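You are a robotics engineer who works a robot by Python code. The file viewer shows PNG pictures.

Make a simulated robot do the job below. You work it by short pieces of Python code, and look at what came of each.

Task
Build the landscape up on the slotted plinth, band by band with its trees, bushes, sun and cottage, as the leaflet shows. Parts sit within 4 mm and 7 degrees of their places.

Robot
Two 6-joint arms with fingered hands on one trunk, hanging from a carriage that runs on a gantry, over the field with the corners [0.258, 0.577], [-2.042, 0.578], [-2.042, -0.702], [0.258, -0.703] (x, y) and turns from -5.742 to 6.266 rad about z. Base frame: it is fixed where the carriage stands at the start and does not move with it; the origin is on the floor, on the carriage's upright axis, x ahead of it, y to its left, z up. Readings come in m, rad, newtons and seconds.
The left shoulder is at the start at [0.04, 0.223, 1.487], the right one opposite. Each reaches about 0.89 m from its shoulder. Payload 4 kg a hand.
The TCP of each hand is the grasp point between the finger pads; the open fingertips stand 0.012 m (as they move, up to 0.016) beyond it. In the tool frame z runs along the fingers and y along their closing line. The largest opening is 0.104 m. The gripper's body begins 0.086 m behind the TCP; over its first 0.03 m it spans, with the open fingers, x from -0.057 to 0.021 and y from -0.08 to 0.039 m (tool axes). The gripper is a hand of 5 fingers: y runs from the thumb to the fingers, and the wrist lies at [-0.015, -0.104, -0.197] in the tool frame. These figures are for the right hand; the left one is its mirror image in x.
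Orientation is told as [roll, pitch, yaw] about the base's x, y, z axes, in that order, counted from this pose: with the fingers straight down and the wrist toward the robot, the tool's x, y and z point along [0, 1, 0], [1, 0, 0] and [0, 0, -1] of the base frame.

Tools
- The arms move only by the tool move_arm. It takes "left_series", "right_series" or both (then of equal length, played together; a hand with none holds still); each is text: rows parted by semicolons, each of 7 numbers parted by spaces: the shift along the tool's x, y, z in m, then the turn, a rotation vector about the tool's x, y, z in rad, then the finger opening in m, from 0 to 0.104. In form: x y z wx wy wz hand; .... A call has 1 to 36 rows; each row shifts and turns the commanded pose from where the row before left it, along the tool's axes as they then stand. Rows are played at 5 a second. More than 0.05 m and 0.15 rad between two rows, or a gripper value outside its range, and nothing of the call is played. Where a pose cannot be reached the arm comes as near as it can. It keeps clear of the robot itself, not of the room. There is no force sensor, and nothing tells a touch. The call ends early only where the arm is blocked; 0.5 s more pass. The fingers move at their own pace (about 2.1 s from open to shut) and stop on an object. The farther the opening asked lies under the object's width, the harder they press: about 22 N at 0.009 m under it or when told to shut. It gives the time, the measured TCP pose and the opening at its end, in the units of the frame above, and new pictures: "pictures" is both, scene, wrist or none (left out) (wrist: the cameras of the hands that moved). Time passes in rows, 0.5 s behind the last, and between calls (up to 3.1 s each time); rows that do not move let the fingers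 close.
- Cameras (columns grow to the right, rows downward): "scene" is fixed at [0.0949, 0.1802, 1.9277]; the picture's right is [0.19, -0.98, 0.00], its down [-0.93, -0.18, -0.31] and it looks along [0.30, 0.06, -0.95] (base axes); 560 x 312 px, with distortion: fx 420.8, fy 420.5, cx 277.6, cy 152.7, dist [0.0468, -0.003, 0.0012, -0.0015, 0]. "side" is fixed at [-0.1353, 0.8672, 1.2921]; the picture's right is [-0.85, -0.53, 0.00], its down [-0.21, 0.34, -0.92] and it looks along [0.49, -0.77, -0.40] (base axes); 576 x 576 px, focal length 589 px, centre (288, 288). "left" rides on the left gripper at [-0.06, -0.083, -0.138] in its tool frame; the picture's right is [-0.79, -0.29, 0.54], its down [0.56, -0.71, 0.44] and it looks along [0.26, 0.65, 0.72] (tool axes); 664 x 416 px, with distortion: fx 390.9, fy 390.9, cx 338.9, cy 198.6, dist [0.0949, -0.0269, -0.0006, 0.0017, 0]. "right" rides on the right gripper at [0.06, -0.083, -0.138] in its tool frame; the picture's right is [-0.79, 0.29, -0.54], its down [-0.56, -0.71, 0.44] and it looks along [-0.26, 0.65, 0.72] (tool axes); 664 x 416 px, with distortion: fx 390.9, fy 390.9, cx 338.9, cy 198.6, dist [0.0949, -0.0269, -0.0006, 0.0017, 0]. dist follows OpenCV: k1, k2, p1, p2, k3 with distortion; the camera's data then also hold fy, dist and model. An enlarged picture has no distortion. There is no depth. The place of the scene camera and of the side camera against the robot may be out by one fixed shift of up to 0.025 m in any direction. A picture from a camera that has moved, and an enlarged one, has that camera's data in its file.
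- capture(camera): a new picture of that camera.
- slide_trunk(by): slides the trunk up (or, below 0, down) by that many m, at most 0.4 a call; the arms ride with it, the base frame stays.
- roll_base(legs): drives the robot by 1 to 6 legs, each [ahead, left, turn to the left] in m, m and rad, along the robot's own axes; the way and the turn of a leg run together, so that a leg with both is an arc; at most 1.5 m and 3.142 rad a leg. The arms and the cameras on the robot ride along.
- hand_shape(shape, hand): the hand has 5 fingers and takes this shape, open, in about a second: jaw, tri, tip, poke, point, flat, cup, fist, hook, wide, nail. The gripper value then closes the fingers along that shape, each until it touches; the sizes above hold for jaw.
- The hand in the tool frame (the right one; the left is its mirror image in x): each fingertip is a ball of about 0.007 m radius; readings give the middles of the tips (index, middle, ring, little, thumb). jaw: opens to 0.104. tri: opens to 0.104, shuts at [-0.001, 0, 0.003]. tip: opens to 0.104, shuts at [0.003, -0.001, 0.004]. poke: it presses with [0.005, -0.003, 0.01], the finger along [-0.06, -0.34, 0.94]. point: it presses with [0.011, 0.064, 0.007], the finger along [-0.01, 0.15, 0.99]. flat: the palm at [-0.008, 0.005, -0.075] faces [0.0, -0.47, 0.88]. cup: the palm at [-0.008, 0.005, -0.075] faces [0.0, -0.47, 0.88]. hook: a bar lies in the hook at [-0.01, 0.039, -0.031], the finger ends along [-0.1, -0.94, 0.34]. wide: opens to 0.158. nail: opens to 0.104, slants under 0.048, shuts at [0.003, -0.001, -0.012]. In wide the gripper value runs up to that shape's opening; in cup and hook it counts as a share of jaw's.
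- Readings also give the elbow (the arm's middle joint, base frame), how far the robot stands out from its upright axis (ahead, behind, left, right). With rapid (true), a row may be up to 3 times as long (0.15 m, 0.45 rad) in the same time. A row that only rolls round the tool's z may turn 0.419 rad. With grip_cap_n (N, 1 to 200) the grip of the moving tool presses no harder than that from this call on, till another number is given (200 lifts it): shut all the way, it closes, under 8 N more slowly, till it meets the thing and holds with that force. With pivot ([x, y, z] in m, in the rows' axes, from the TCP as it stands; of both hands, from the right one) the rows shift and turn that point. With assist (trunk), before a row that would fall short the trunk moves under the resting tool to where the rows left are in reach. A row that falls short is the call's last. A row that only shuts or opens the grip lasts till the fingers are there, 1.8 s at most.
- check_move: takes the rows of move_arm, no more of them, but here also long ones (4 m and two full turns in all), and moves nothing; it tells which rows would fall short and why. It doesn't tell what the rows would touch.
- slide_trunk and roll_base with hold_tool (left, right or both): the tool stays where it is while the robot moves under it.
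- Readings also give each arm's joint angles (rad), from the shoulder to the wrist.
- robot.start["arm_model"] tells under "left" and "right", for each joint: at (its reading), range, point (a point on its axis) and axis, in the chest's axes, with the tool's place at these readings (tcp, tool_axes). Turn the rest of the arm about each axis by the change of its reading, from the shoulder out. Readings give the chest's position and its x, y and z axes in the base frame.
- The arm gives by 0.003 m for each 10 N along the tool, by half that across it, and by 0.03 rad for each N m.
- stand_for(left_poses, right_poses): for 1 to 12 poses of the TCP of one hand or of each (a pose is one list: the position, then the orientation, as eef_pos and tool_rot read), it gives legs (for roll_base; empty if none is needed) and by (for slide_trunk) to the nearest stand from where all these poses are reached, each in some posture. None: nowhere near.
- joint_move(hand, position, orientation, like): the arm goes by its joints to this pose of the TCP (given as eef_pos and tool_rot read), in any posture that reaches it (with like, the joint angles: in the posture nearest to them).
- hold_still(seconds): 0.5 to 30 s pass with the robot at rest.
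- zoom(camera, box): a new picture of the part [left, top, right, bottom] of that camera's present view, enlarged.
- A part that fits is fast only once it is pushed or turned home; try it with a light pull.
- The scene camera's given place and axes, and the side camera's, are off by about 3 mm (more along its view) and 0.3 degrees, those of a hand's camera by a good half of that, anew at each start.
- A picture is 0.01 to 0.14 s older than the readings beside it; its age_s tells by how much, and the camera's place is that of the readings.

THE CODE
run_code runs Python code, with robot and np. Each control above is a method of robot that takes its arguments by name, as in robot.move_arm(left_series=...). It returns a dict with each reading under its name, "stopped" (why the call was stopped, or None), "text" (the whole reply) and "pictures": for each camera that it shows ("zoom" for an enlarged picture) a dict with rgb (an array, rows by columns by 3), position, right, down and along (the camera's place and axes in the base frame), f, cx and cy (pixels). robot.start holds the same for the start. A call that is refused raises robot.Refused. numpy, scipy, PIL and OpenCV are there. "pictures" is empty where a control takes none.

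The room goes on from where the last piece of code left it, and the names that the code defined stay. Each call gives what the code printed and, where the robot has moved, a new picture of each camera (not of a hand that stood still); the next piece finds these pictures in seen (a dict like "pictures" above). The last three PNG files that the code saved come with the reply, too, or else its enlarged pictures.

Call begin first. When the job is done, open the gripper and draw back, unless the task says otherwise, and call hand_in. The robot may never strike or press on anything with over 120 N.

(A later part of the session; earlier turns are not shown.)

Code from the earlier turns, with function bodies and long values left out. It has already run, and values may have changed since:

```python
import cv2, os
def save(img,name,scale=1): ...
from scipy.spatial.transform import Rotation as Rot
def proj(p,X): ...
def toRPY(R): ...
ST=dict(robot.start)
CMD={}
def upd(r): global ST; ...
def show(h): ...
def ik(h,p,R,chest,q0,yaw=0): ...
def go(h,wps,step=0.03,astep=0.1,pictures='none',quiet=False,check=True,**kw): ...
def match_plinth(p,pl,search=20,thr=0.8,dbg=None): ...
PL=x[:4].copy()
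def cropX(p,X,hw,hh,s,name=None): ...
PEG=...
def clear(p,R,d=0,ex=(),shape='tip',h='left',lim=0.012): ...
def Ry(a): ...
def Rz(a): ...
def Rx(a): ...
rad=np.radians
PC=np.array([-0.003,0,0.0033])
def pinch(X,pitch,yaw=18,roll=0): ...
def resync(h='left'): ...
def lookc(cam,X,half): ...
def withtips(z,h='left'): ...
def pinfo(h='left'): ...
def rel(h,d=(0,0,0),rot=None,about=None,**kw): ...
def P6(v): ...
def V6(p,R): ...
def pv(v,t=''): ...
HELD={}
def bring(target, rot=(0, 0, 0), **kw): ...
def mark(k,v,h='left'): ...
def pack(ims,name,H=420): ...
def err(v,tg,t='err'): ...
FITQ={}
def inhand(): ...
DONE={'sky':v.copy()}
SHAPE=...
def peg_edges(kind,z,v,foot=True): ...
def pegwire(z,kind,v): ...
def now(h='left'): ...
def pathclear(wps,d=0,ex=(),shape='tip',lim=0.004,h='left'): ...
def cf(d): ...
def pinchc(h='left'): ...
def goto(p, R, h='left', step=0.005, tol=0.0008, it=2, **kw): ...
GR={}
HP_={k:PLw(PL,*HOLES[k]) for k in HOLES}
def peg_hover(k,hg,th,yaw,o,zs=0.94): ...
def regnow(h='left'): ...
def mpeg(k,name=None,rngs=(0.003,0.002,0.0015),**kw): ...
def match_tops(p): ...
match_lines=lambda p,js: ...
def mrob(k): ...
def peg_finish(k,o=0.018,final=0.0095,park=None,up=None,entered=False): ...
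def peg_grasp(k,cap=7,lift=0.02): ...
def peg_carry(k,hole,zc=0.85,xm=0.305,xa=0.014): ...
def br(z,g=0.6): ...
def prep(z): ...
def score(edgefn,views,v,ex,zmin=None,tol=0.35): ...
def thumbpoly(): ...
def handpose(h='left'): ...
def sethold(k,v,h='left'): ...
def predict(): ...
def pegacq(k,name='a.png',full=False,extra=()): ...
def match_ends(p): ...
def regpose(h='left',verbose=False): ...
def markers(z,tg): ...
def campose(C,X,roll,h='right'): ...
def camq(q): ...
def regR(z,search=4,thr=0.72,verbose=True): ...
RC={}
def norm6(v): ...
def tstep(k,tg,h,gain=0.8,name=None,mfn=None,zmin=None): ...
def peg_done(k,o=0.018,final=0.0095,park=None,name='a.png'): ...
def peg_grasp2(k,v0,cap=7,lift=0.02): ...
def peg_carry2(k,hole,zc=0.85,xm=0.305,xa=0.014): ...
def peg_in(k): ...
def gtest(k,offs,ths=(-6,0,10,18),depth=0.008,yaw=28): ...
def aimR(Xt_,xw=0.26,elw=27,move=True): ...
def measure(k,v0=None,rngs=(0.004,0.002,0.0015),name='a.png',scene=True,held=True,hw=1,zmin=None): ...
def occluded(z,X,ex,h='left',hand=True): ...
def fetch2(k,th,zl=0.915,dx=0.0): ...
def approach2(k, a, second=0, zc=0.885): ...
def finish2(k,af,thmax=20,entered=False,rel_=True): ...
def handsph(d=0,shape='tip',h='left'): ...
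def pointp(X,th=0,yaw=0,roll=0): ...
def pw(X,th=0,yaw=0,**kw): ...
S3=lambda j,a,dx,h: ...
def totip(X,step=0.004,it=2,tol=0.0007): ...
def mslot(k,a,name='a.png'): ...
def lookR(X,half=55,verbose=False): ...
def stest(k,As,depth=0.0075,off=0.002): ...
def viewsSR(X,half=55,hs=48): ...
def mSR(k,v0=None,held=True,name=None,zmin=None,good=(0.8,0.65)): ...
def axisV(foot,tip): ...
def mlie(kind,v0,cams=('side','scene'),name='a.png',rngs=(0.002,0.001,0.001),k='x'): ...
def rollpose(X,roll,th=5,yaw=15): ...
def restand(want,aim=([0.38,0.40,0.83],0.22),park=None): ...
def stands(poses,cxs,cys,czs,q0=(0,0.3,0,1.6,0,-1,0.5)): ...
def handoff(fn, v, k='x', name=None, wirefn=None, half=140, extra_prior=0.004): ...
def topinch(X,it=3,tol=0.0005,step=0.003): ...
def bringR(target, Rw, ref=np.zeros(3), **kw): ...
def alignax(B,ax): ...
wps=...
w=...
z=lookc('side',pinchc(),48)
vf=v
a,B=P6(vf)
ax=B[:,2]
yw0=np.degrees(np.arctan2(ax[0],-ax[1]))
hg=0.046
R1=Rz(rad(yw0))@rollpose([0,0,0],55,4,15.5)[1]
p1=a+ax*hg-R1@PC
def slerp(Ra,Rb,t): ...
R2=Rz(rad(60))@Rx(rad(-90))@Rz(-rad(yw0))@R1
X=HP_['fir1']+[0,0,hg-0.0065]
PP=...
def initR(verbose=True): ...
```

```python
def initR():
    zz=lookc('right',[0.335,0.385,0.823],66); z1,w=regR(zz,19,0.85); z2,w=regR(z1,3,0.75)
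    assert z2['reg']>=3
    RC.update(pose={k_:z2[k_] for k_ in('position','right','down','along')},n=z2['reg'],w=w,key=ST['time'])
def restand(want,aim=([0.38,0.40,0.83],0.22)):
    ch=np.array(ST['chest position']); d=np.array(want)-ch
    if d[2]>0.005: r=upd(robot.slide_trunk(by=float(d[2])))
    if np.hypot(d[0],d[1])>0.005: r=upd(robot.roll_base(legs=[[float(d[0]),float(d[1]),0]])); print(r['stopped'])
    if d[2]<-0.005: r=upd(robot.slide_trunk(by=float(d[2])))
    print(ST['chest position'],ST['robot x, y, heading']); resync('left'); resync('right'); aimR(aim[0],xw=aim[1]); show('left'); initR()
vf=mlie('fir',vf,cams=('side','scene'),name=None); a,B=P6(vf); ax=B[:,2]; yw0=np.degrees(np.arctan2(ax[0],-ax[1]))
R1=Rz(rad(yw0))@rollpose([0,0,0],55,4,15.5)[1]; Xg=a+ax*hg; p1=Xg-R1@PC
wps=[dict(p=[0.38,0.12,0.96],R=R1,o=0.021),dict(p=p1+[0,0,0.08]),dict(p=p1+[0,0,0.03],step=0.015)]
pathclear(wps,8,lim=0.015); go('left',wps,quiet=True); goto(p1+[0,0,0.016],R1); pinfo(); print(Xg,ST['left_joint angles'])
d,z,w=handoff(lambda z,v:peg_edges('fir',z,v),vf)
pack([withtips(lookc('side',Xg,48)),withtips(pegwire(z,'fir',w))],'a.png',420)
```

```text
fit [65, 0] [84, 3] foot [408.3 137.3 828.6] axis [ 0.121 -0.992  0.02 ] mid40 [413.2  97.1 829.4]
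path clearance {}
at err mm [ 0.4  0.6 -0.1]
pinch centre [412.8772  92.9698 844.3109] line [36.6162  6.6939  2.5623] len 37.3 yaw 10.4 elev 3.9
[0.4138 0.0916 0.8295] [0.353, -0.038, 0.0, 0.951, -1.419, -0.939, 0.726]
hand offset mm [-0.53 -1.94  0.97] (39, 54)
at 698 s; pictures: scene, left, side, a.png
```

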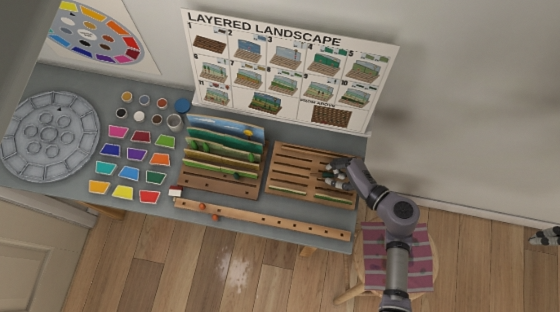

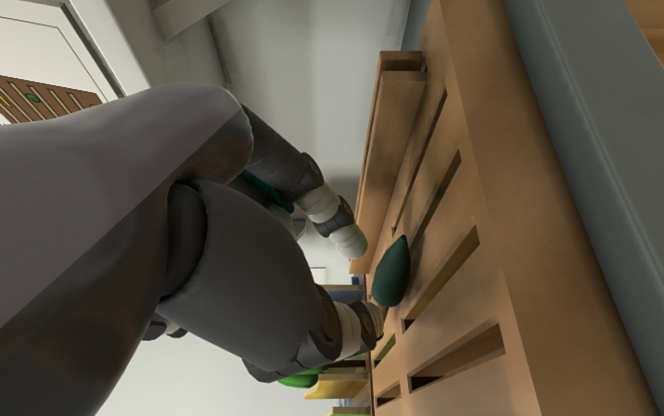

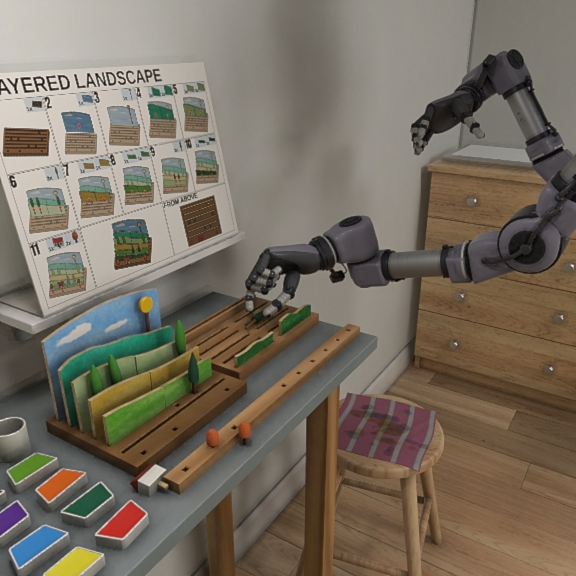

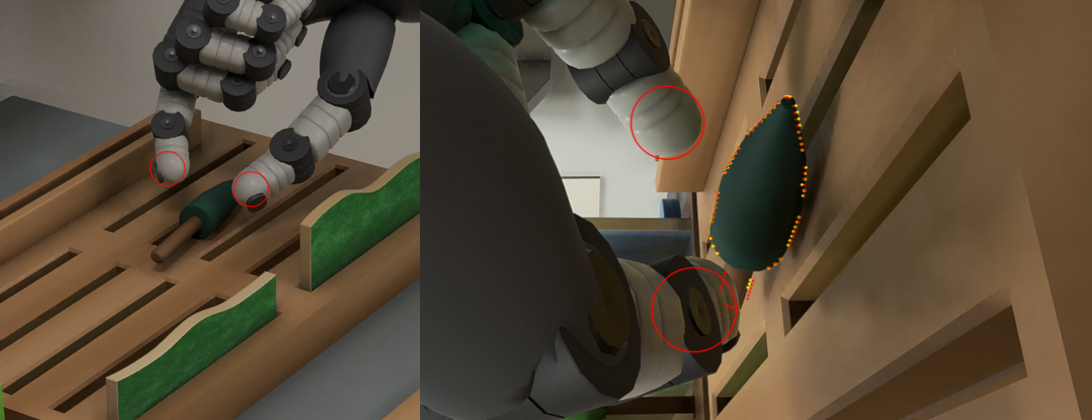

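```python
vf=V6(np.array([0.4071,0.1381,0.8301]),alignax(B,np.array([0.132,-0.991,0.003])/np.linalg.norm([0.132,-0.991,0.003]))); a,B=P6(vf); Xg=a+B[:,2]*hg; print(Xg)
go('left',[rel('left',(0,0,-0.004),Ry(rad(2)),o=0.0178,n=2),dict(n=1)],quiet=True,check=False); pinfo()
topinch(Xg+[0.0002,0,0.003],it=1)
d,z,w=handoff(lambda z,v:peg_edges('fir',z,v),vf); print('rel pinch',np.round((Xg+d-pinchc())*1000,1))
topinch(Xg+[d[0],0,d[2]],tol=0.0006); pinfo()
d,z,w=handoff(lambda z,v:peg_edges('fir',z,v),vf); print('rel pinch',np.round((Xg+d-pinchc())*1000,1))
pack([withtips(lookc('side',Xg,48)),withtips(pegwire(z,'fir',w))],'a.png',420)
```

```text
[0.4132 0.0925 0.8302]
pinch centre [414.6079  91.5672 840.2912] line [33.1576  4.3209  0.716 ] len 33.4 yaw 7.4 elev 1.2
pinch err [-1.  -0.  -0.4]
hand offset mm [ 0.18 -0.89 -0.76] (38, 40)
rel pinch [ 1.  -0.9 -3.4]
pinch err [ 0.4 -0.9  1.5]
pinch centre [413.7925  91.5661 830.9422] line [32.2693  4.8085 -0.0215] len 32.6 yaw 8.5 elev -0.0
hand offset mm [ 0.91 -2.55 -0.17] (37, 38)
rel pinch [ 0.3 -1.6 -0.9]
at 701 s; pictures: scene, left, side, a.png
```

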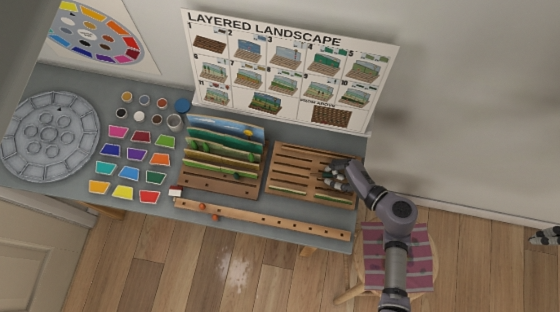

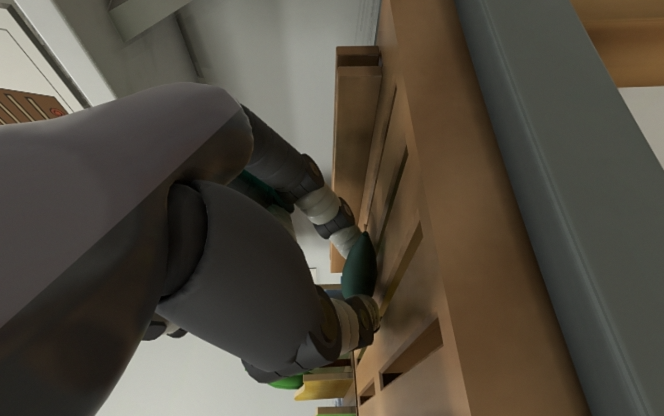

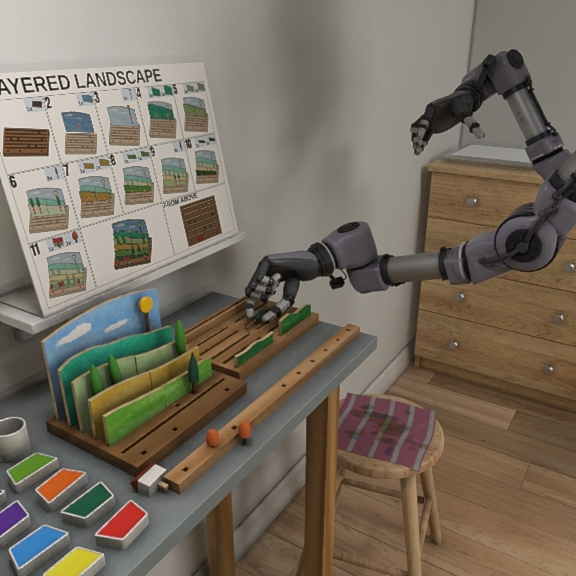

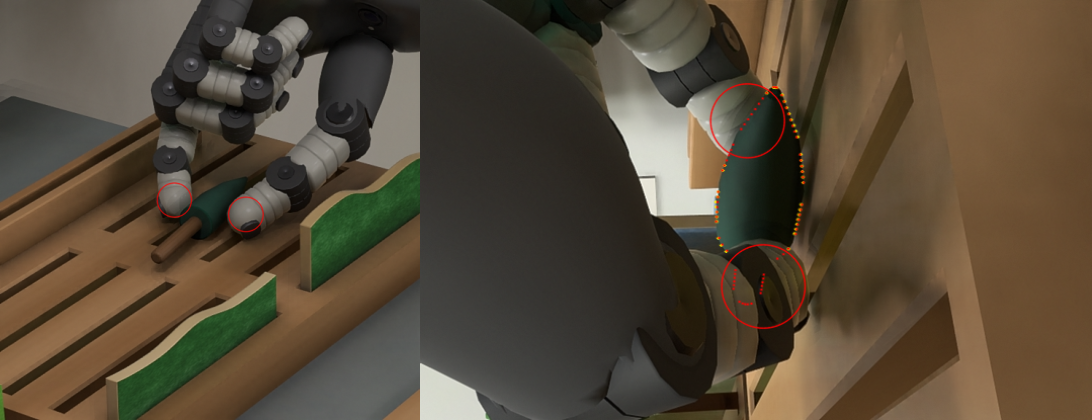

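```python
show('left'); mark('firB',vf); GR['hg']=0.046
go('left',[rel('left',(0,0,0.0005),o=0.0,n=3)],grip_cap_n=5,quiet=True); pinfo()
go('left',rel('left',(0,0,0.015),step=0.003),quiet=True); pinfo()
v=mlie('fir',predict(),cams=('side','scene','left'),k='firB',rngs=(0.004,0.002,0.001)); mark('firB',v); inhand()
a,B=P6(v); print('pinch in tree frame',np.round((pinchc()-a)@B*1000,1), 'world off',np.round((pinchc()-a-B[:,2]*((pinchc()-a)@B[:,2]))*1000,1))
```

```text
left t=701.2 pos [0.4119 0.0892 0.8344] rpy [ 0.949 -0.229  0.217] open 0.0175 | meas-cmd mm [ 1.1 -2.4  1.2] mrad [ 4.4 -1.7 -3.1]
pinch centre [411.803   92.7346 828.1451] line [24.8603  2.7054 -0.9024] len 25.0 yaw 6.2 elev -2.1
pinch centre [409.2456  91.6471 843.5783] line [24.1773  3.3268  0.0376] len 24.4 yaw 7.8 elev 0.1
   fit [28, 22, 44] [47, 44, 44] foot [403.1 136.7 841.8] axis [ 0.139 -0.99   0.012] mid40 [408.7  96.6 842.3]
   in hand [20.9  1.3 40.6] [-145.99   -5.21  105.26]
pinch in tree frame [-0.2  1.2 45.4] world off [-0.2 -0.   1.2]
at 704 s; pictures: scene, left, side, a.png
```

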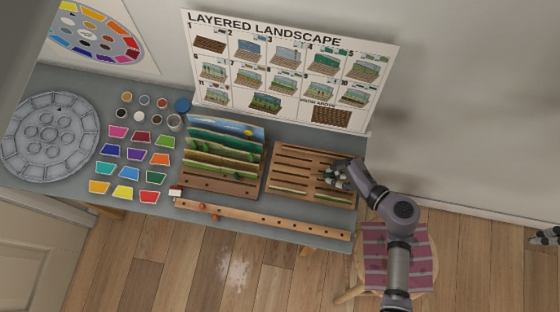

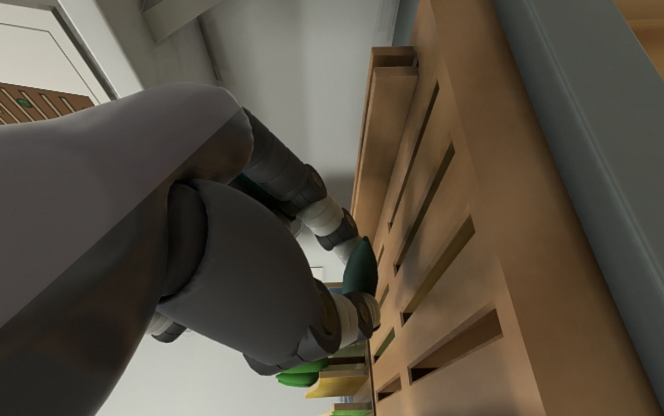

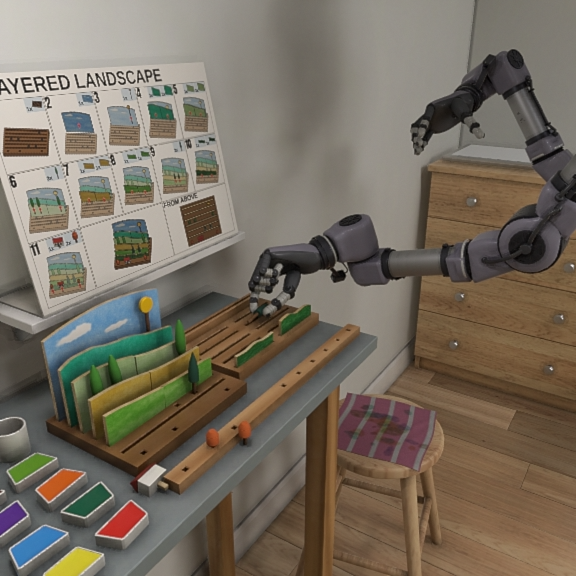

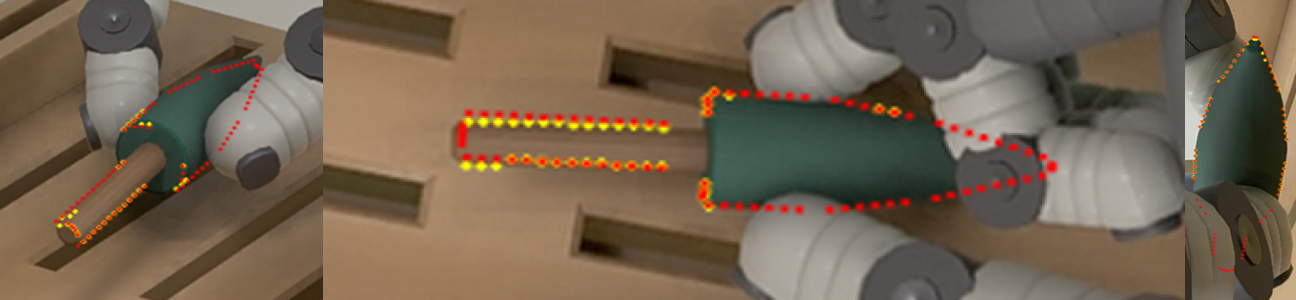

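```python
a,B=P6(HELD['v']); Mg=np.array([0,0,0.046]); g=a+B@Mg
B2=alignax(Rz(rad(68))@Rx(rad(-90))@Rz(-rad(yw0))@B,np.array([0,0,1.]))
wps=[bringR(g+[-0.005,0,0.05],B,Mg,step=0.01)]+[bringR([0.40-0.01*t,0.095+0.085*t,0.895+0.01*t],slerp(B,B2,t),Mg,step=0.02,astep=0.08) for t in (0.25,0.5,0.75,1)]
w=pathclear(wps,6,ex=['firB'],lim=0.025); print(np.round(np.degrees(toRPY(wps[-1]['R']))))
go('left',wps,quiet=True); pinfo(); print(ST['left_joint angles'])
v=mSR('firB',name='a.png'); pv(v,'firB'); inhand(); a,B=P6(v); print('pinch in tree frame',np.round((pinchc()-a)@B*1000,1))
```

```text
path clearance {'rack': (21.6, 'thumb')}
[-34.   4.  81.]
pinch centre [389.8985 181.1348 903.3969] line [11.4549 24.333   0.4783] len 26.9 yaw 64.8 elev 1.0
[0.176, 0.374, 0.0, 1.599, -0.168, -1.19, 1.698]
   fit [27, 40, 41] [32, 59, 42] reg [3, 12] [2.9 3.4 0.4]
firB foot mm [389.58 181.69 857.45] rot deg (x,y,z) [0.69 0.12 0.  ]
   in hand [21.8  1.2 40.6] [-169.2   -33.1   169.55]
pinch in tree frame [ 0.2  0.  45.9]
at 711 s; pictures: scene, left, side, a.png
```

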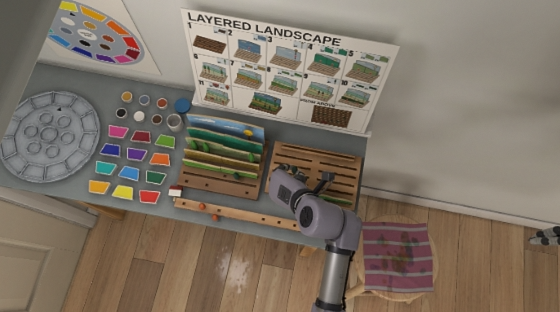

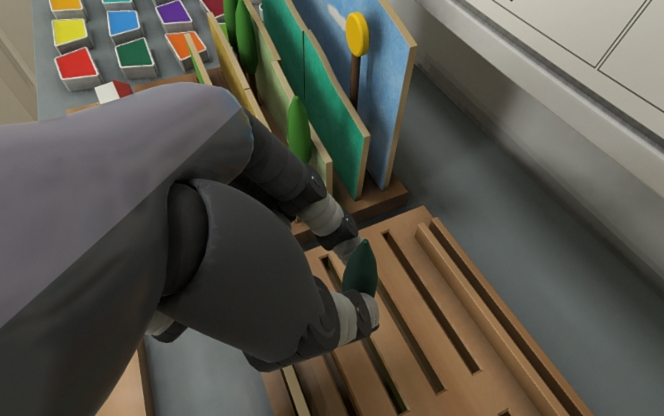

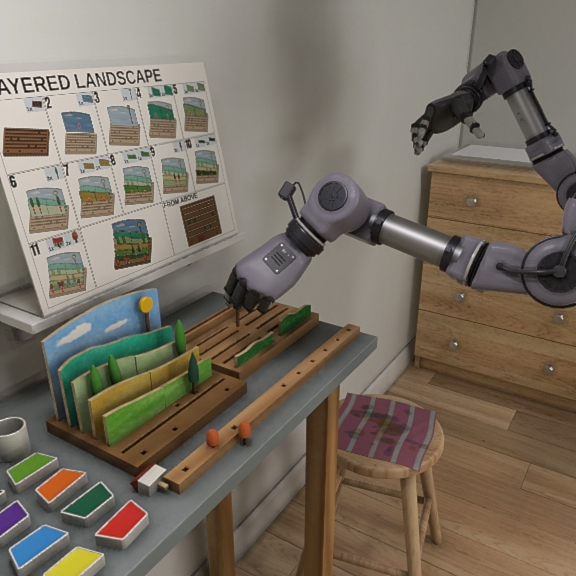

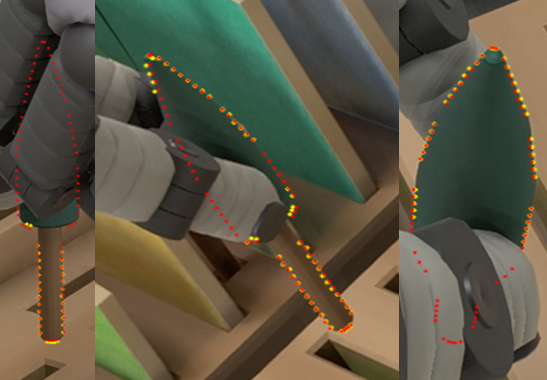

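```python
for xw in (0.12,0.05,-0.02): aimR([0.36,0.37,0.83],xw=xw,elw=22,move=False)
save(np.zeros((8,8,3)),'c.png')
```

```text
right q [ 0.05 -0.08  0.    2.3   1.14 -1.64  0.05] tcp [ 0.207 -0.321  1.05 ] cam [ 0.143 -0.449  1.147] [-0.23  0.  ]
right q [-0.1  -0.08  0.    2.3   1.16 -1.53 -0.05] tcp [ 0.183 -0.317  1.014] cam [ 0.115 -0.447  1.104] [-0.23  0.  ]
right q [-0.36 -0.08  0.    2.3   1.22 -1.35 -0.07] tcp [ 0.128 -0.311  0.965] cam [ 0.062 -0.445  1.051] [-0.23  0.  ]
at 711 s; pictures: c.png
```

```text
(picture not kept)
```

```python
aimR([0.36,0.37,0.83],xw=0.05,elw=22)
try: initR()
except Exception as e: print('init failed',e); raise
v=mSR('firB'); pv(v,'firB'); tg=HP_['fir1']; GR['hole']='fir1'; U=(0,0,0)
wps=[bring([0.31,0.23,0.86],U,step=0.02),bring([0.305,0.30,0.85],U,step=0.02),bring([0.305,tg[1]+0.004,0.845],U,step=0.02),bring([tg[0]-0.014,tg[1]+0.003,0.838],U,step=0.012),bring(tg+[-0.002,0,0.009],U,step=0.005),dict(n=2)]
w=pathclear(wps+[bring(tg+[0,0,-0.0055],U)],6,ex=['firB'],lim=0.008)
assert min([a_ for a_,_ in w.values()]+[9])>0.5
go('left',wps,quiet=True); v=mSR('firB',name='a.png'); err(v,tg); inhand(); pinfo()
```

```text
right q [-0.1  -0.08  0.    2.3   1.16 -1.53 -0.05] tcp [ 0.183 -0.317  1.014] cam [ 0.115 -0.447  1.104] [-0.23  0.  ]
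None [-0.098, -0.08, 0.0, 2.299, 1.169, -1.531, -0.049] [-0.1781, -0.3026, 1.3098]
regR 5 [ 1.  -0.3 -0.1 -1.2 -6.5 -4.7] res 0.02 0.11
regR 6 [ 0.4  0.  -0.1  0.2  0.4  0.2] res 0.03 0.1
   fit [30, 44, 41] [33, 57, 44] reg [6, 12] [0.2 0.4 0.2]
firB foot mm [390.08 182.34 857.56] rot deg (x,y,z) [0.6  0.07 0.  ]
path clearance {'L3': (3.6, 'index'), 'R4': (4.7, 'index'), 'firA': (7.6, 'thumb')}
   fit [15, 19, 41] [16, 45, 41] reg [5, 8] [-1.2  1.1  1.5]
err mm [-3.51 -1.12 11.22] deg [-0.2   0.89 -0.14]
   in hand [22.8  1.7 40.4] [-169.46  -33.98  169.46]
pinch centre [356.1676 363.3189 879.713 ] line [11.6323 23.4889  0.2482] len 26.2 yaw 63.7 elev 0.5
at 717 s; pictures: scene, right, left, side, a.png
```

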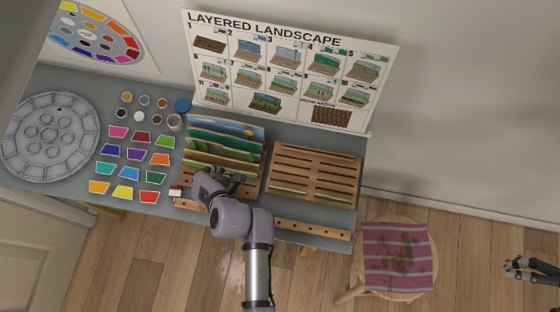

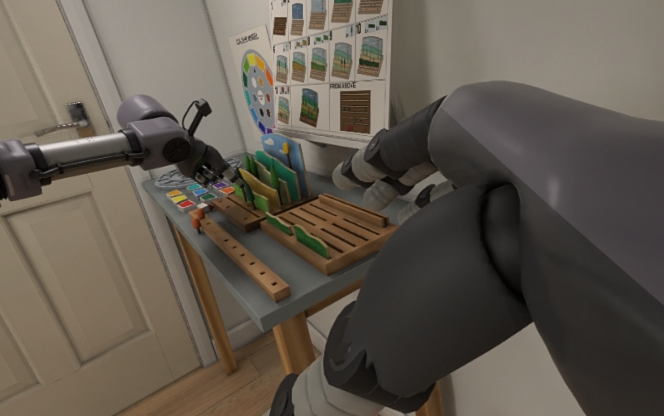

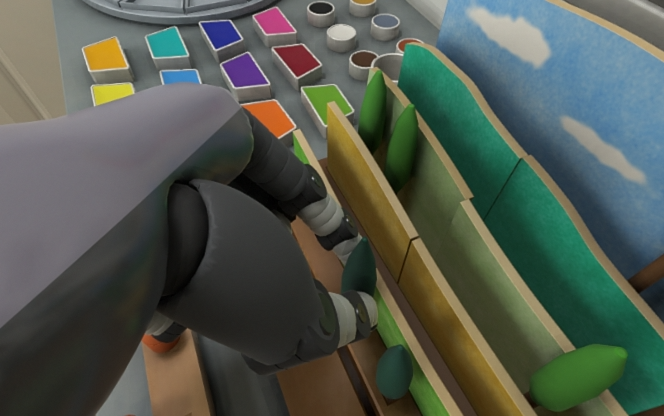

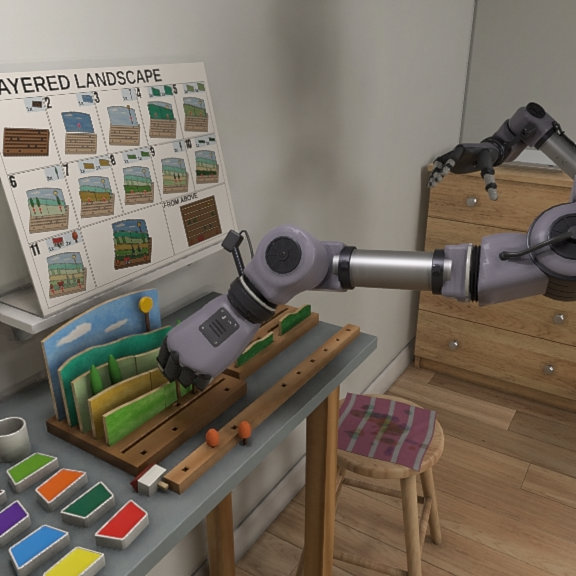

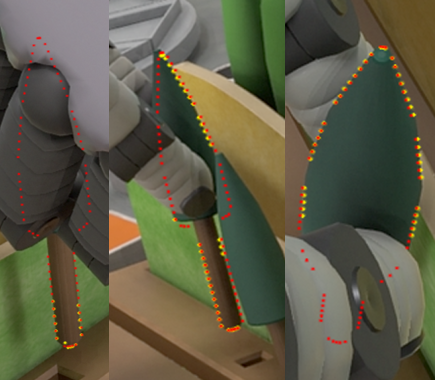

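```python
def footSR(kind,v,tg,name='a.png'):
    ims=[]
    for c in ('side','right'):
        z=lookc('side',v[:3],48) if c=='side' else lookR(v[:3])
        z=pegwire(br(z,0.7),kind,v); im=z['rgb']
        q=proj(z,[tg+[a*0.0044,b*0.0044,0] for a,b in((1,1),(1,-1),(-1,-1),(-1,1))])
        for u,w in q: cv2.circle(im,(int(u*16),int(w*16)),8,(0,255,255),-1,cv2.LINE_AA,4)
        s=55 if c=='side' else 36; ims.append(cropX(z,tg+[0,0,0.006],s,s,400/(2*s)))
    pack(ims,name,400)
v=tstep('firB',tg,0.004,gain=0.9); footSR('fir',v,tg)
```

```text
fit [14, 26, 41] [15, 42, 41] reg [5, 7] [-0.1  0.7  0. ]
err mm [-1.51 -0.7   3.46] deg [-0.62  0.82 -0.14]
   in hand [22.6  1.1 40.2] [-169.82  -33.91  169.36]
at 718 s; pictures: scene, left, side, a.png
```

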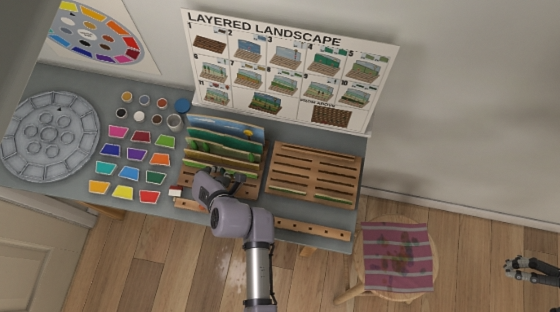

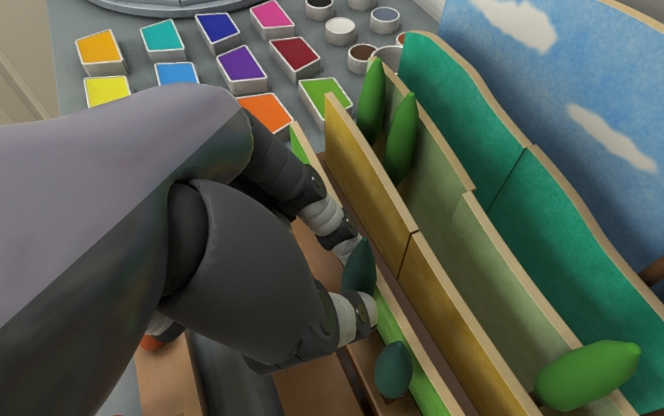

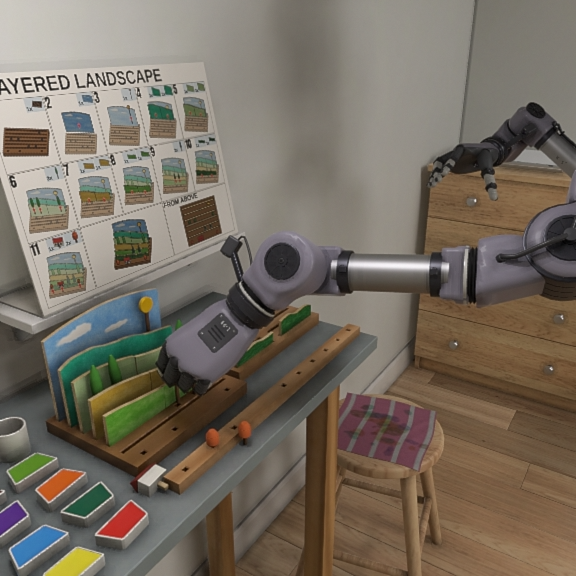

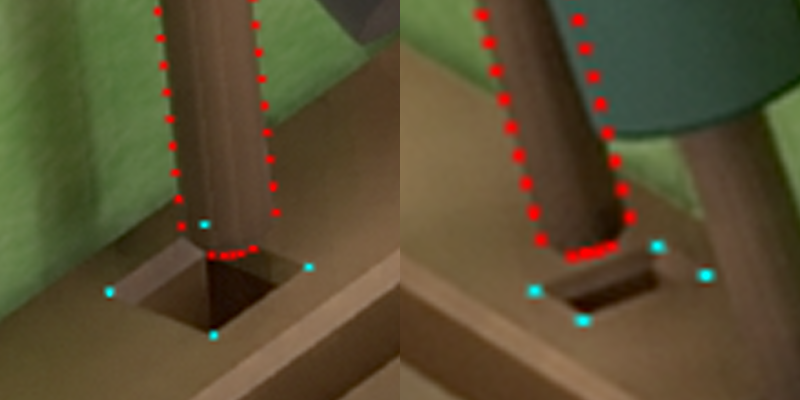

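```python
for i in range(4):
    v=tstep('firB',tg,0.002)
    if FITQ['n'][0][0]<10 or max(abs(v[:2]-tg[:2]))<0.0004: break
footSR('fir',v,tg)
```

```text
fit [13, 23, 41] [14, 42, 41] reg [4, 7] [-0.1 -0.5  0.2]
err mm [-0.06 -0.24  2.03] deg [-0.19  0.98 -0.14]
   in hand [22.7  1.6 40.1] [-169.46  -34.09  169.4 ]
at 719 s; pictures: scene, side, a.png
```

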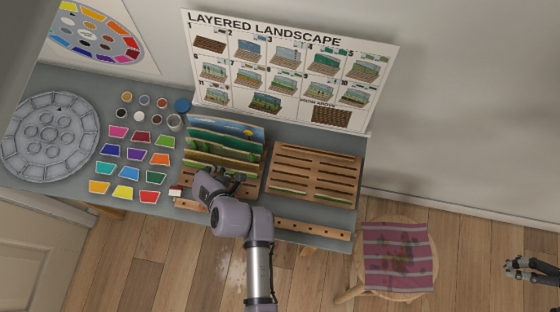

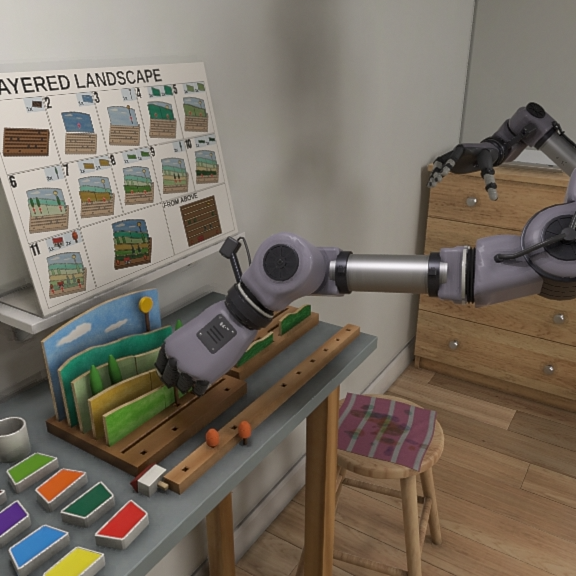

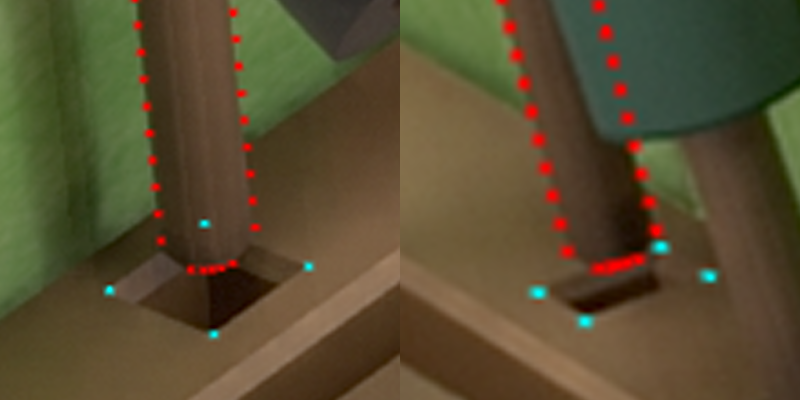

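```python
go('left',rel('left',(0,0.0001,-0.0075),step=0.0015),quiet=True,check=False)
v=mSR('firB',zmin=PL[2]+0.001,name='b.png'); err(v,tg); inhand(); pinfo(); footSR('fir',v,tg); print(cf(clear(*now(),8,['firB'])))
```

```text
fit [1, 17, 42] [1, 31, 42] reg [4, 6] [ 0.1  0.5 -0.1]
err mm [ 0.42  0.07 -2.67] deg [-0.16 -0.03 -0.14]
   in hand [20.8  0.2 38. ] [-169.57  -33.09  169.69]
pinch centre [359.3824 365.7119 862.405 ] line [11.6141 23.4979  0.2525] len 26.2 yaw 63.7 elev 0.6
{'L3': (1.3, 'index'), 'R4': (5.5, 'index'), 'firA': (7.6, 'thumb')}
at 721 s; pictures: scene, left, side, b.png, a.png
```

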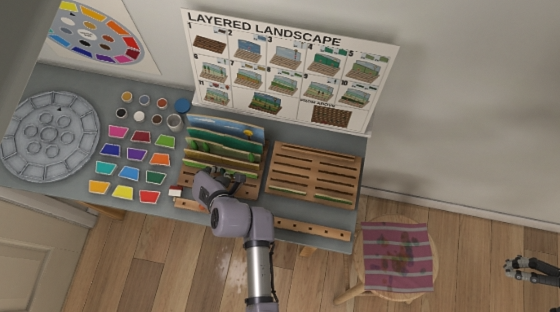

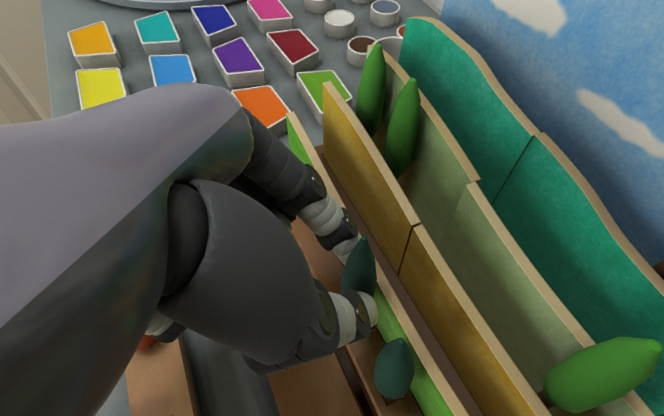

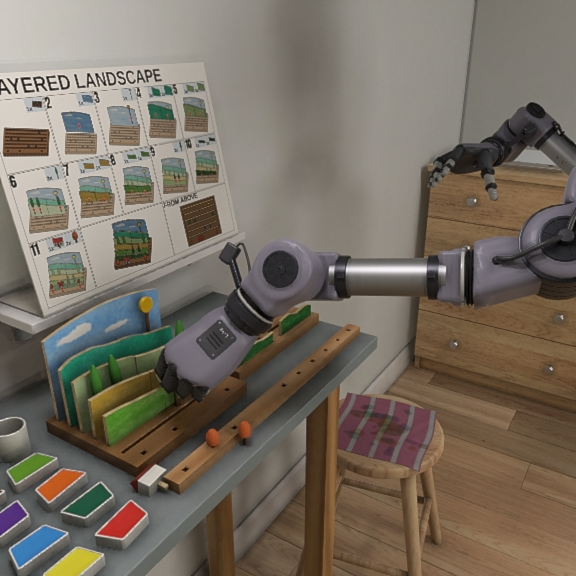

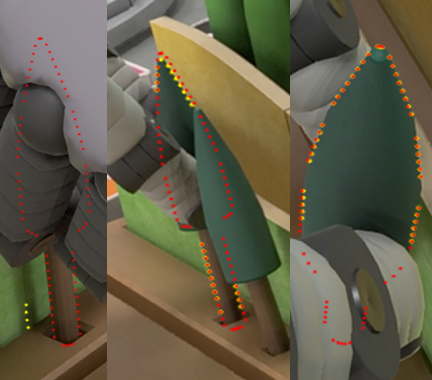

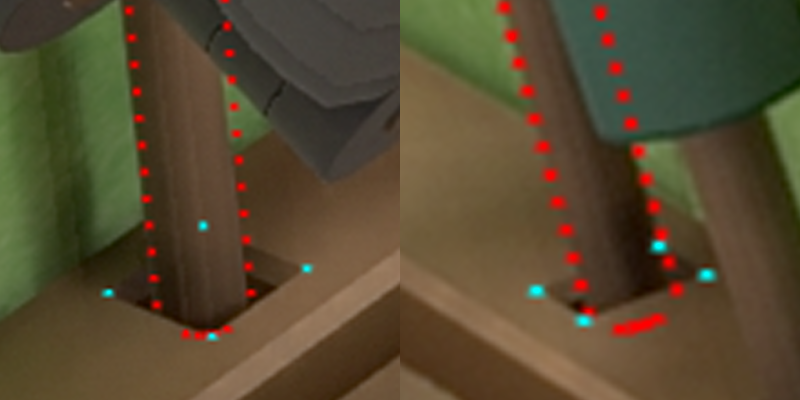

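```python
go('left',[rel('left',(-0.0008,-0.0003,0),o=0.0175,n=3)],quiet=True,check=False); go('left',[rel('left',(0,0,0.003),n=2)],quiet=True,check=False); pinfo()
HELD['k']=None; PEG['firB']=(tg[0],tg[1],0.8122,'fir'); c=CMD['left']['p'].copy(); dr=np.array([-0.88,0.44,0])
wps=[dict(p=c+dr*0.008+[0,0,0.008],step=0.003),dict(p=c+dr*0.025+[0,0,0.025],step=0.005),dict(p=c+dr*0.035+[0,0,0.06],step=0.015),dict(p=[0.32,0.25,0.96],R=pinch([0,0,0],10,28)[1],o=0.012),dict(p=[0.35,0.16,0.97])]
pathclear(wps[:3],7,lim=0.008); go('left',wps,quiet=True)
w=mSR('firB',np.r_[tg+[0,0,-0.0108],0,0,0],held=False,zmin=PL[2]+0.002,name='a.png'); err(w,tg,'firB free'); DONE['firB']=w
w=mSR('firA',DONE['firA'],held=False,zmin=PL[2]+0.002); err(w,HP_['fir2'],'firA free'); DONE['firA']=w
```

```text
pinch centre [359.5567 365.1649 866.25  ] line [10.3741 30.7736  1.2253] len 32.5 yaw 71.4 elev 2.2
path clearance {'L3': (6.2, 'index'), 'firB': (-0.1, 'thumb')}
   fit [58, 39] [63, 46] reg [5] [-0.9 -0.6 -0. ]
firB free mm [  0.2    0.11 -10.65] deg [-0.25 -0.27 -0.14]
   fit [55, 60] [63, 65] reg [5] [-0.9 -0.6 -0. ]
firA free mm [  0.37   0.13 -10.31] deg [-1.84 -3.56 -0.14]
at 729 s; pictures: scene, left, side, a.png
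```

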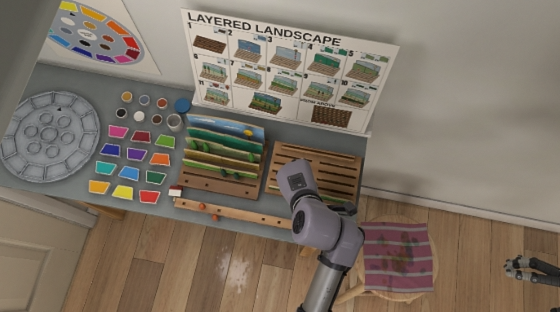

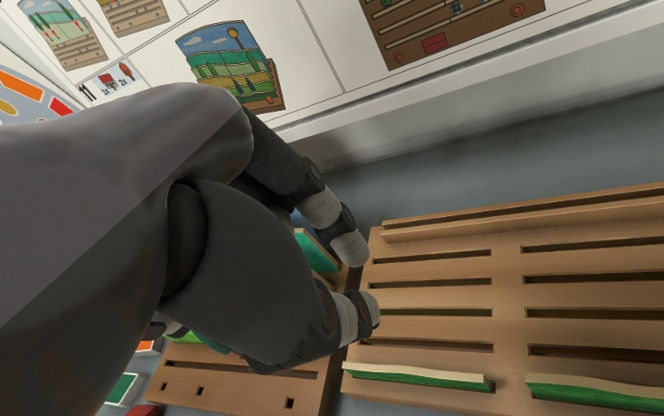

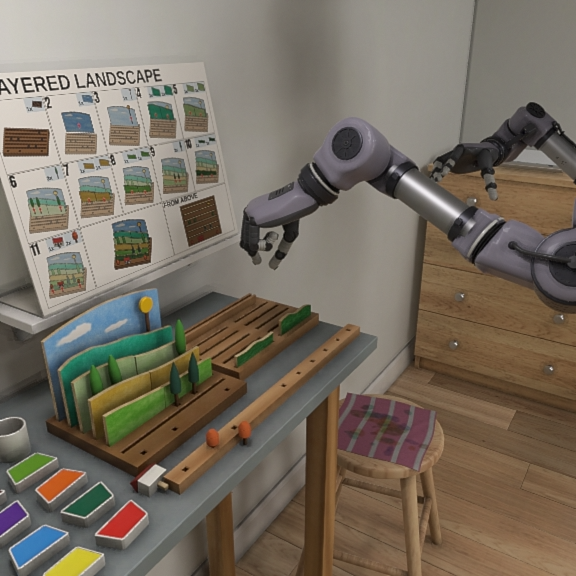

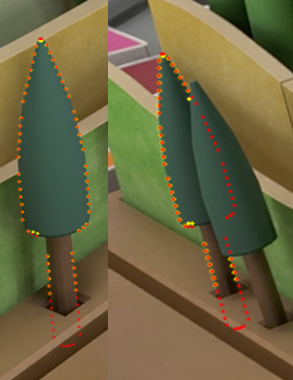

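```python
def straighten(k,hole,hg,th,yaw,o0,o1,bias=0.0005,zs=0.945,park=(0.35,0.16,0.97)):
    tg=HP_[hole]; kind=PEG[k][3]; a,B=P6(DONE[k]); ln=B[:2,2]/np.linalg.norm(B[:2,2])
    X=np.r_[tg[:2]-ln*bias,0.812+hg]; p,R=pinch(X,th,yaw); top_=SHAPE[kind][-1][0]/1000-hg; c=CMD['left']['p']; sh=np.r_[B[:2,2]*hg*0.5,0]
    wps=[dict(p=[min(p[0],0.36),(p[1]+c[1])/2,zs],R=R,o=o0),dict(p=[p[0],p[1],zs]),dict(p=p+sh+[0,0,top_+0.015],step=0.02)]
    w=pathclear(wps+[dict(p=p+sh)],(o0*1000-4.4)/2,ex=[k],lim=0.008)
    assert min([a_ for a_,_ in w.values()]+[9])>1
    go('left',wps,quiet=True); goto(p+sh+[0,0,top_+0.009],R); topinch(X+sh,it=1); topinch(X,tol=0.0007)
    go('left',[dict(o=o1,n=3)],quiet=True,check=False,grip_cap_n=3); pinfo(); print('want',np.round(X*1000,1))
    go('left',[dict(o=o0,n=3)],quiet=True,check=False); c=CMD['left']['p'].copy()
    go('left',[dict(p=c+[0,0,top_+0.012],step=0.005),dict(p=[c[0]-0.01,c[1],zs],step=0.015),dict(p=park,R=pinch([0,0,0],10,28)[1])],quiet=True)
    w=mSR(k,np.r_[tg+[0,0,-0.0108],0,0,0],held=False,zmin=PL[2]+0.002,name='a.png'); err(w,tg,k+' free'); DONE[k]=w; PEG[k]=(tg[0],tg[1],0.8122,kind)
straighten('firA','fir2',0.064,5,0,0.022,0.0105)
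```

```text
path clearance {}
at err mm [-0.4  1.   0.1]
pinch err [0.9 0.8 1. ]
pinch err [-0.7 -0.  -0.5]
pinch centre [359.0275 327.4764 875.4237] line [25.5198 -6.5296  1.0608] len 26.4 yaw -14.4 elev 2.3
want [358.7 327.6 876. ]
   fit [54, 61] [63, 65] reg [5] [-0.2  0.6  0.5]
firA free mm [  0.27  -0.2  -10.26] deg [-4.15 -0.27 -0.14]
at 743 s; pictures: scene, left, side, a.png
```

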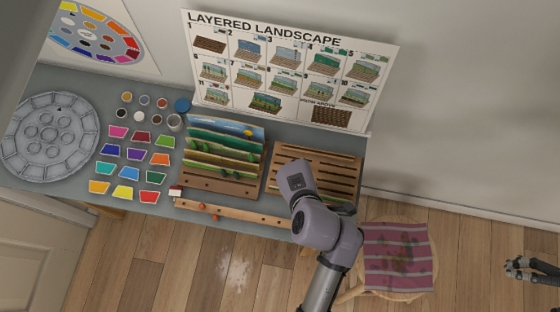

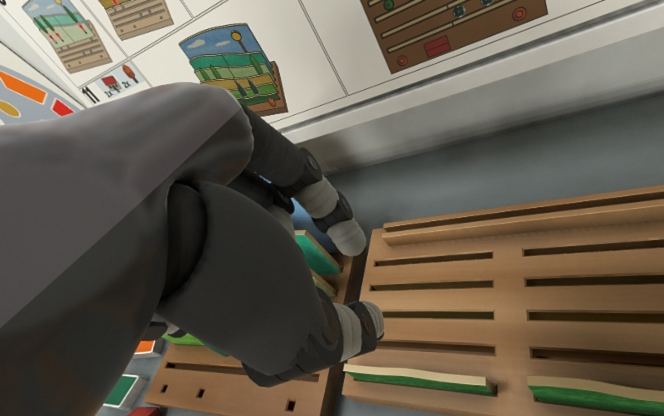

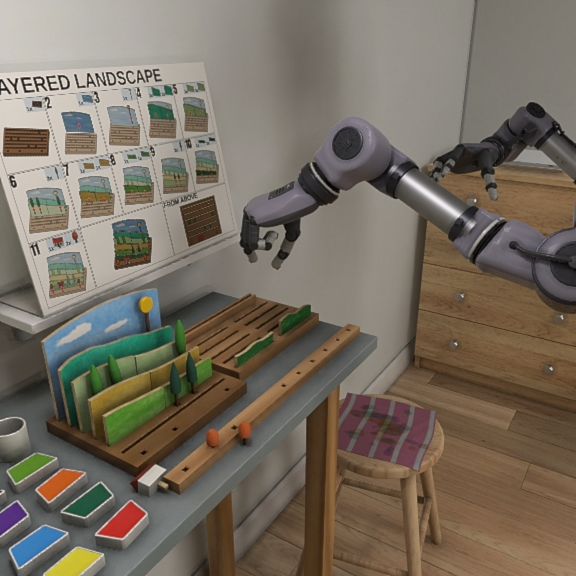

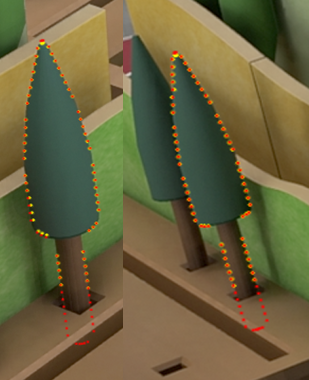

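```python
ch=np.array(ST['chest position'])
for X_ in ([0.358,0.25,0.945],[0.358,0.328,0.945],[0.358,0.328,0.876]):
    p,R=pinch(X_,12,106); print(np.round(ik('left',p,R,ch,ST['left_joint angles'])[0],2))
straighten('firA','fir2',0.063,12,106,0.020,0.0095,bias=0.0007,zs=0.935)
```

```text
[ 0.5   0.4   0.    1.34 -0.26 -1.75  1.67]
[ 0.57  0.53  0.    1.15 -0.15 -1.6   1.63]
[ 0.55  0.48  0.    0.97 -0.19 -1.42  1.7 ]
path clearance {'firB': (0.4, 'index')}
Traceback (most recent call last):
  File "code199", line 4, in <module>
    straighten('firA','fir2',0.063,12,106,0.020,0.0095,bias=0.0007,zs=0.935)
    ~~~~~~~~~~^^^^^^^^^^^^^^^^^^^^^^^^^^^^^^^^^^^^^^^^^^^^^^^^^^^^^^^^^^^^^^
  File "code198", line 6, in straighten
    assert min([a_ for a_,_ in w.values()]+[9])>1
           ^^^^^^^^^^^^^^^^^^^^^^^^^^^^^^^^^^^^^^
AssertionError
at 743 s; pictures: none, as the robot has not moved
```

```python
straighten('firA','fir2',0.068,12,106,0.017,0.0085,bias=0.0007,zs=0.935)
```

```text
path clearance {'firB': (2.6, 'index')}
at err mm [-0.6 -0.7 -0.3]
pinch err [-0.   1.2  0.8]
pinch err [-0.2 -0.2  0.6]
pinch centre [357.577  328.3567 880.846 ] line [ 1.2902 22.0028 -3.1082] len 22.3 yaw 86.6 elev -8.0
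want [358.3 327.2 880. ]
   fit [55, 62] [63, 65] reg [5] [ 1.6  0.8 -0.2]
firA free mm [  0.1   -0.13 -10.48] deg [-0.2  -0.13 -0.14]
at 758 s; pictures: scene, left, side, a.png
```

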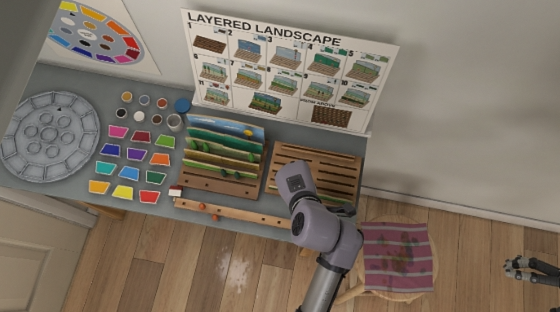

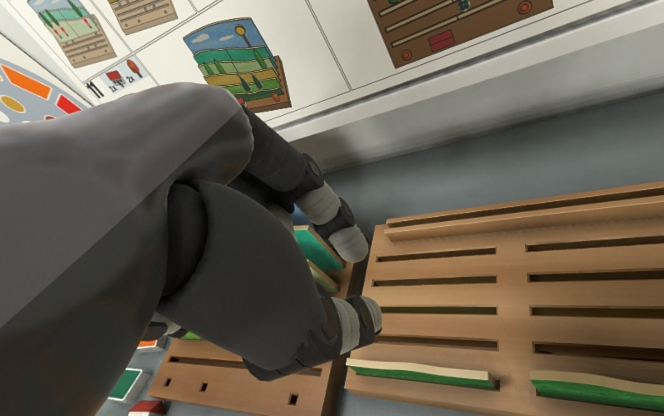

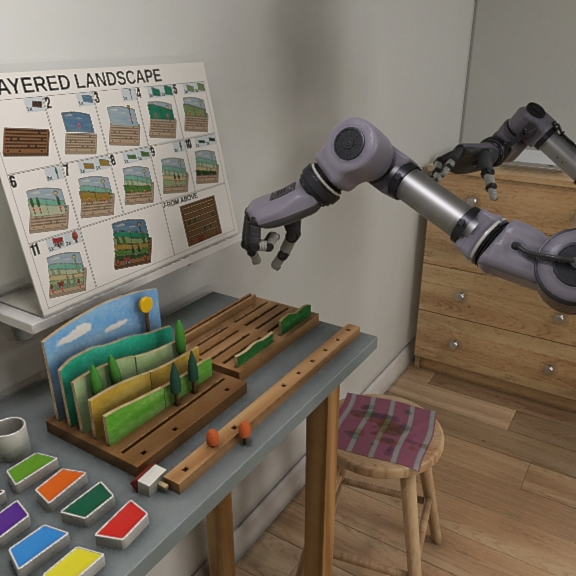

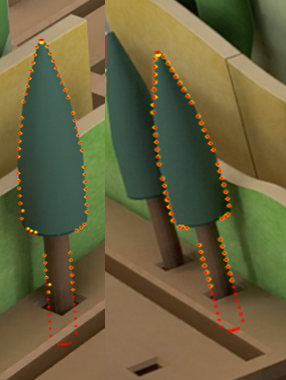

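```python
PP=[pinch(X_,th,yw) for X_,th,yw in (([0.36,0.29,0.95],10,60),([0.406,0.416,0.95],10,60),([0.406,0.416,0.903],10,60),([0.406,0.45,0.95],10,35),([0.406,0.45,0.903],10,35),([0.351,0.067,0.838],8,28),([0.351,0.067,0.94],8,28),([0.35,0.19,0.835],12,28),([0.346,0.43,0.835],24,30),([0.33,0.43,0.9],12,30))]
stands(PP,(-0.19,-0.22),(-0.225,),(1.263,1.29))
go('left',[dict(p=[0.36,0.14,1.02])],quiet=True)
restand([-0.205,-0.225,1.275],aim=([0.37,0.39,0.83],0.17))
for k_,hn in (('popA','popM'),('popB','popL'),('popC','popR')):
    w=mSR(k_,DONE[k_],held=False,zmin=PL[2]+0.002,name='b.png' if k_=='popB' else None); err(w,HP_[hn],k_); DONE[k_]=w
```

```text
-0.19 -0.225 1.263 err 0.0000 q1 0.05..0.59 q2 -0.09..0.98 q4 1.02..1.96 q6 -1.55..-0.41 q5 -0.38..0.63 q7 0.33..1.03
-0.19 -0.225 1.29 err 0.0000 q1 0.07..0.57 q2 -0.09..0.91 q4 0.95..1.92 q6 -1.48..-0.37 q5 -0.38..0.60 q7 0.31..1.05
-0.22 -0.225 1.263 err 0.0000 q1 0.17..0.75 q2 -0.08..0.87 q4 0.81..1.85 q6 -1.50..-0.45 q5 -0.38..0.59 q7 0.23..0.99
-0.22 -0.225 1.29 err 0.0000 q1 0.16..0.76 q2 -0.08..0.82 q4 0.70..1.81 q6 -1.44..-0.40 q5 -0.39..0.60 q7 0.20..1.01
None
[-0.2057, -0.2241, 1.2737] [-0.2098, -0.2246, 0.007]
right q [ 0.33 -0.08  0.    2.27  1.09 -1.88  0.64] tcp [ 0.214 -0.252  1.087] cam [ 0.179 -0.367  1.211] [-0.23 -0.08]
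None [0.333, -0.086, 0.0, 2.272, 1.086, -1.881, 0.639] [-0.206, -0.2243, 1.2737]
left t=762.2 pos [0.3314 0.2145 0.9856] rpy [-0.085 -0.158  0.495] open 0.0169 | meas-cmd mm [-2.5 -1.8 -2.4] mrad [1.1 0.6 0.9]
regR 5 [ 0.7  0.3  0.1 -6.5 -8.4 -1.7] res 0.04 0.13
regR 5 [ 0.   0.2 -0.1 -0.1 -0.5  0.3] res 0.04 0.13
   fit [40, 21] [42, 36] reg [5] [-0.1 -0.5  0.3]
popA mm [ -0.4    0.14 -10.81] deg [-3.36  3.45 -0.14]
   fit [39, 5] [40, 5] reg [5] [-0.1 -0.5  0.3]
popB mm [  0.78  -0.74 -10.8 ] deg [-1.66  2.01 -0.14]
   fit [52, 64] [53, 70] reg [5] [-0.1 -0.5  0.3]
popC mm [  0.57   0.04 -10.79] deg [ 0.01 -0.11 -0.14]
at 762 s; pictures: scene, right, left, side, b.png
```

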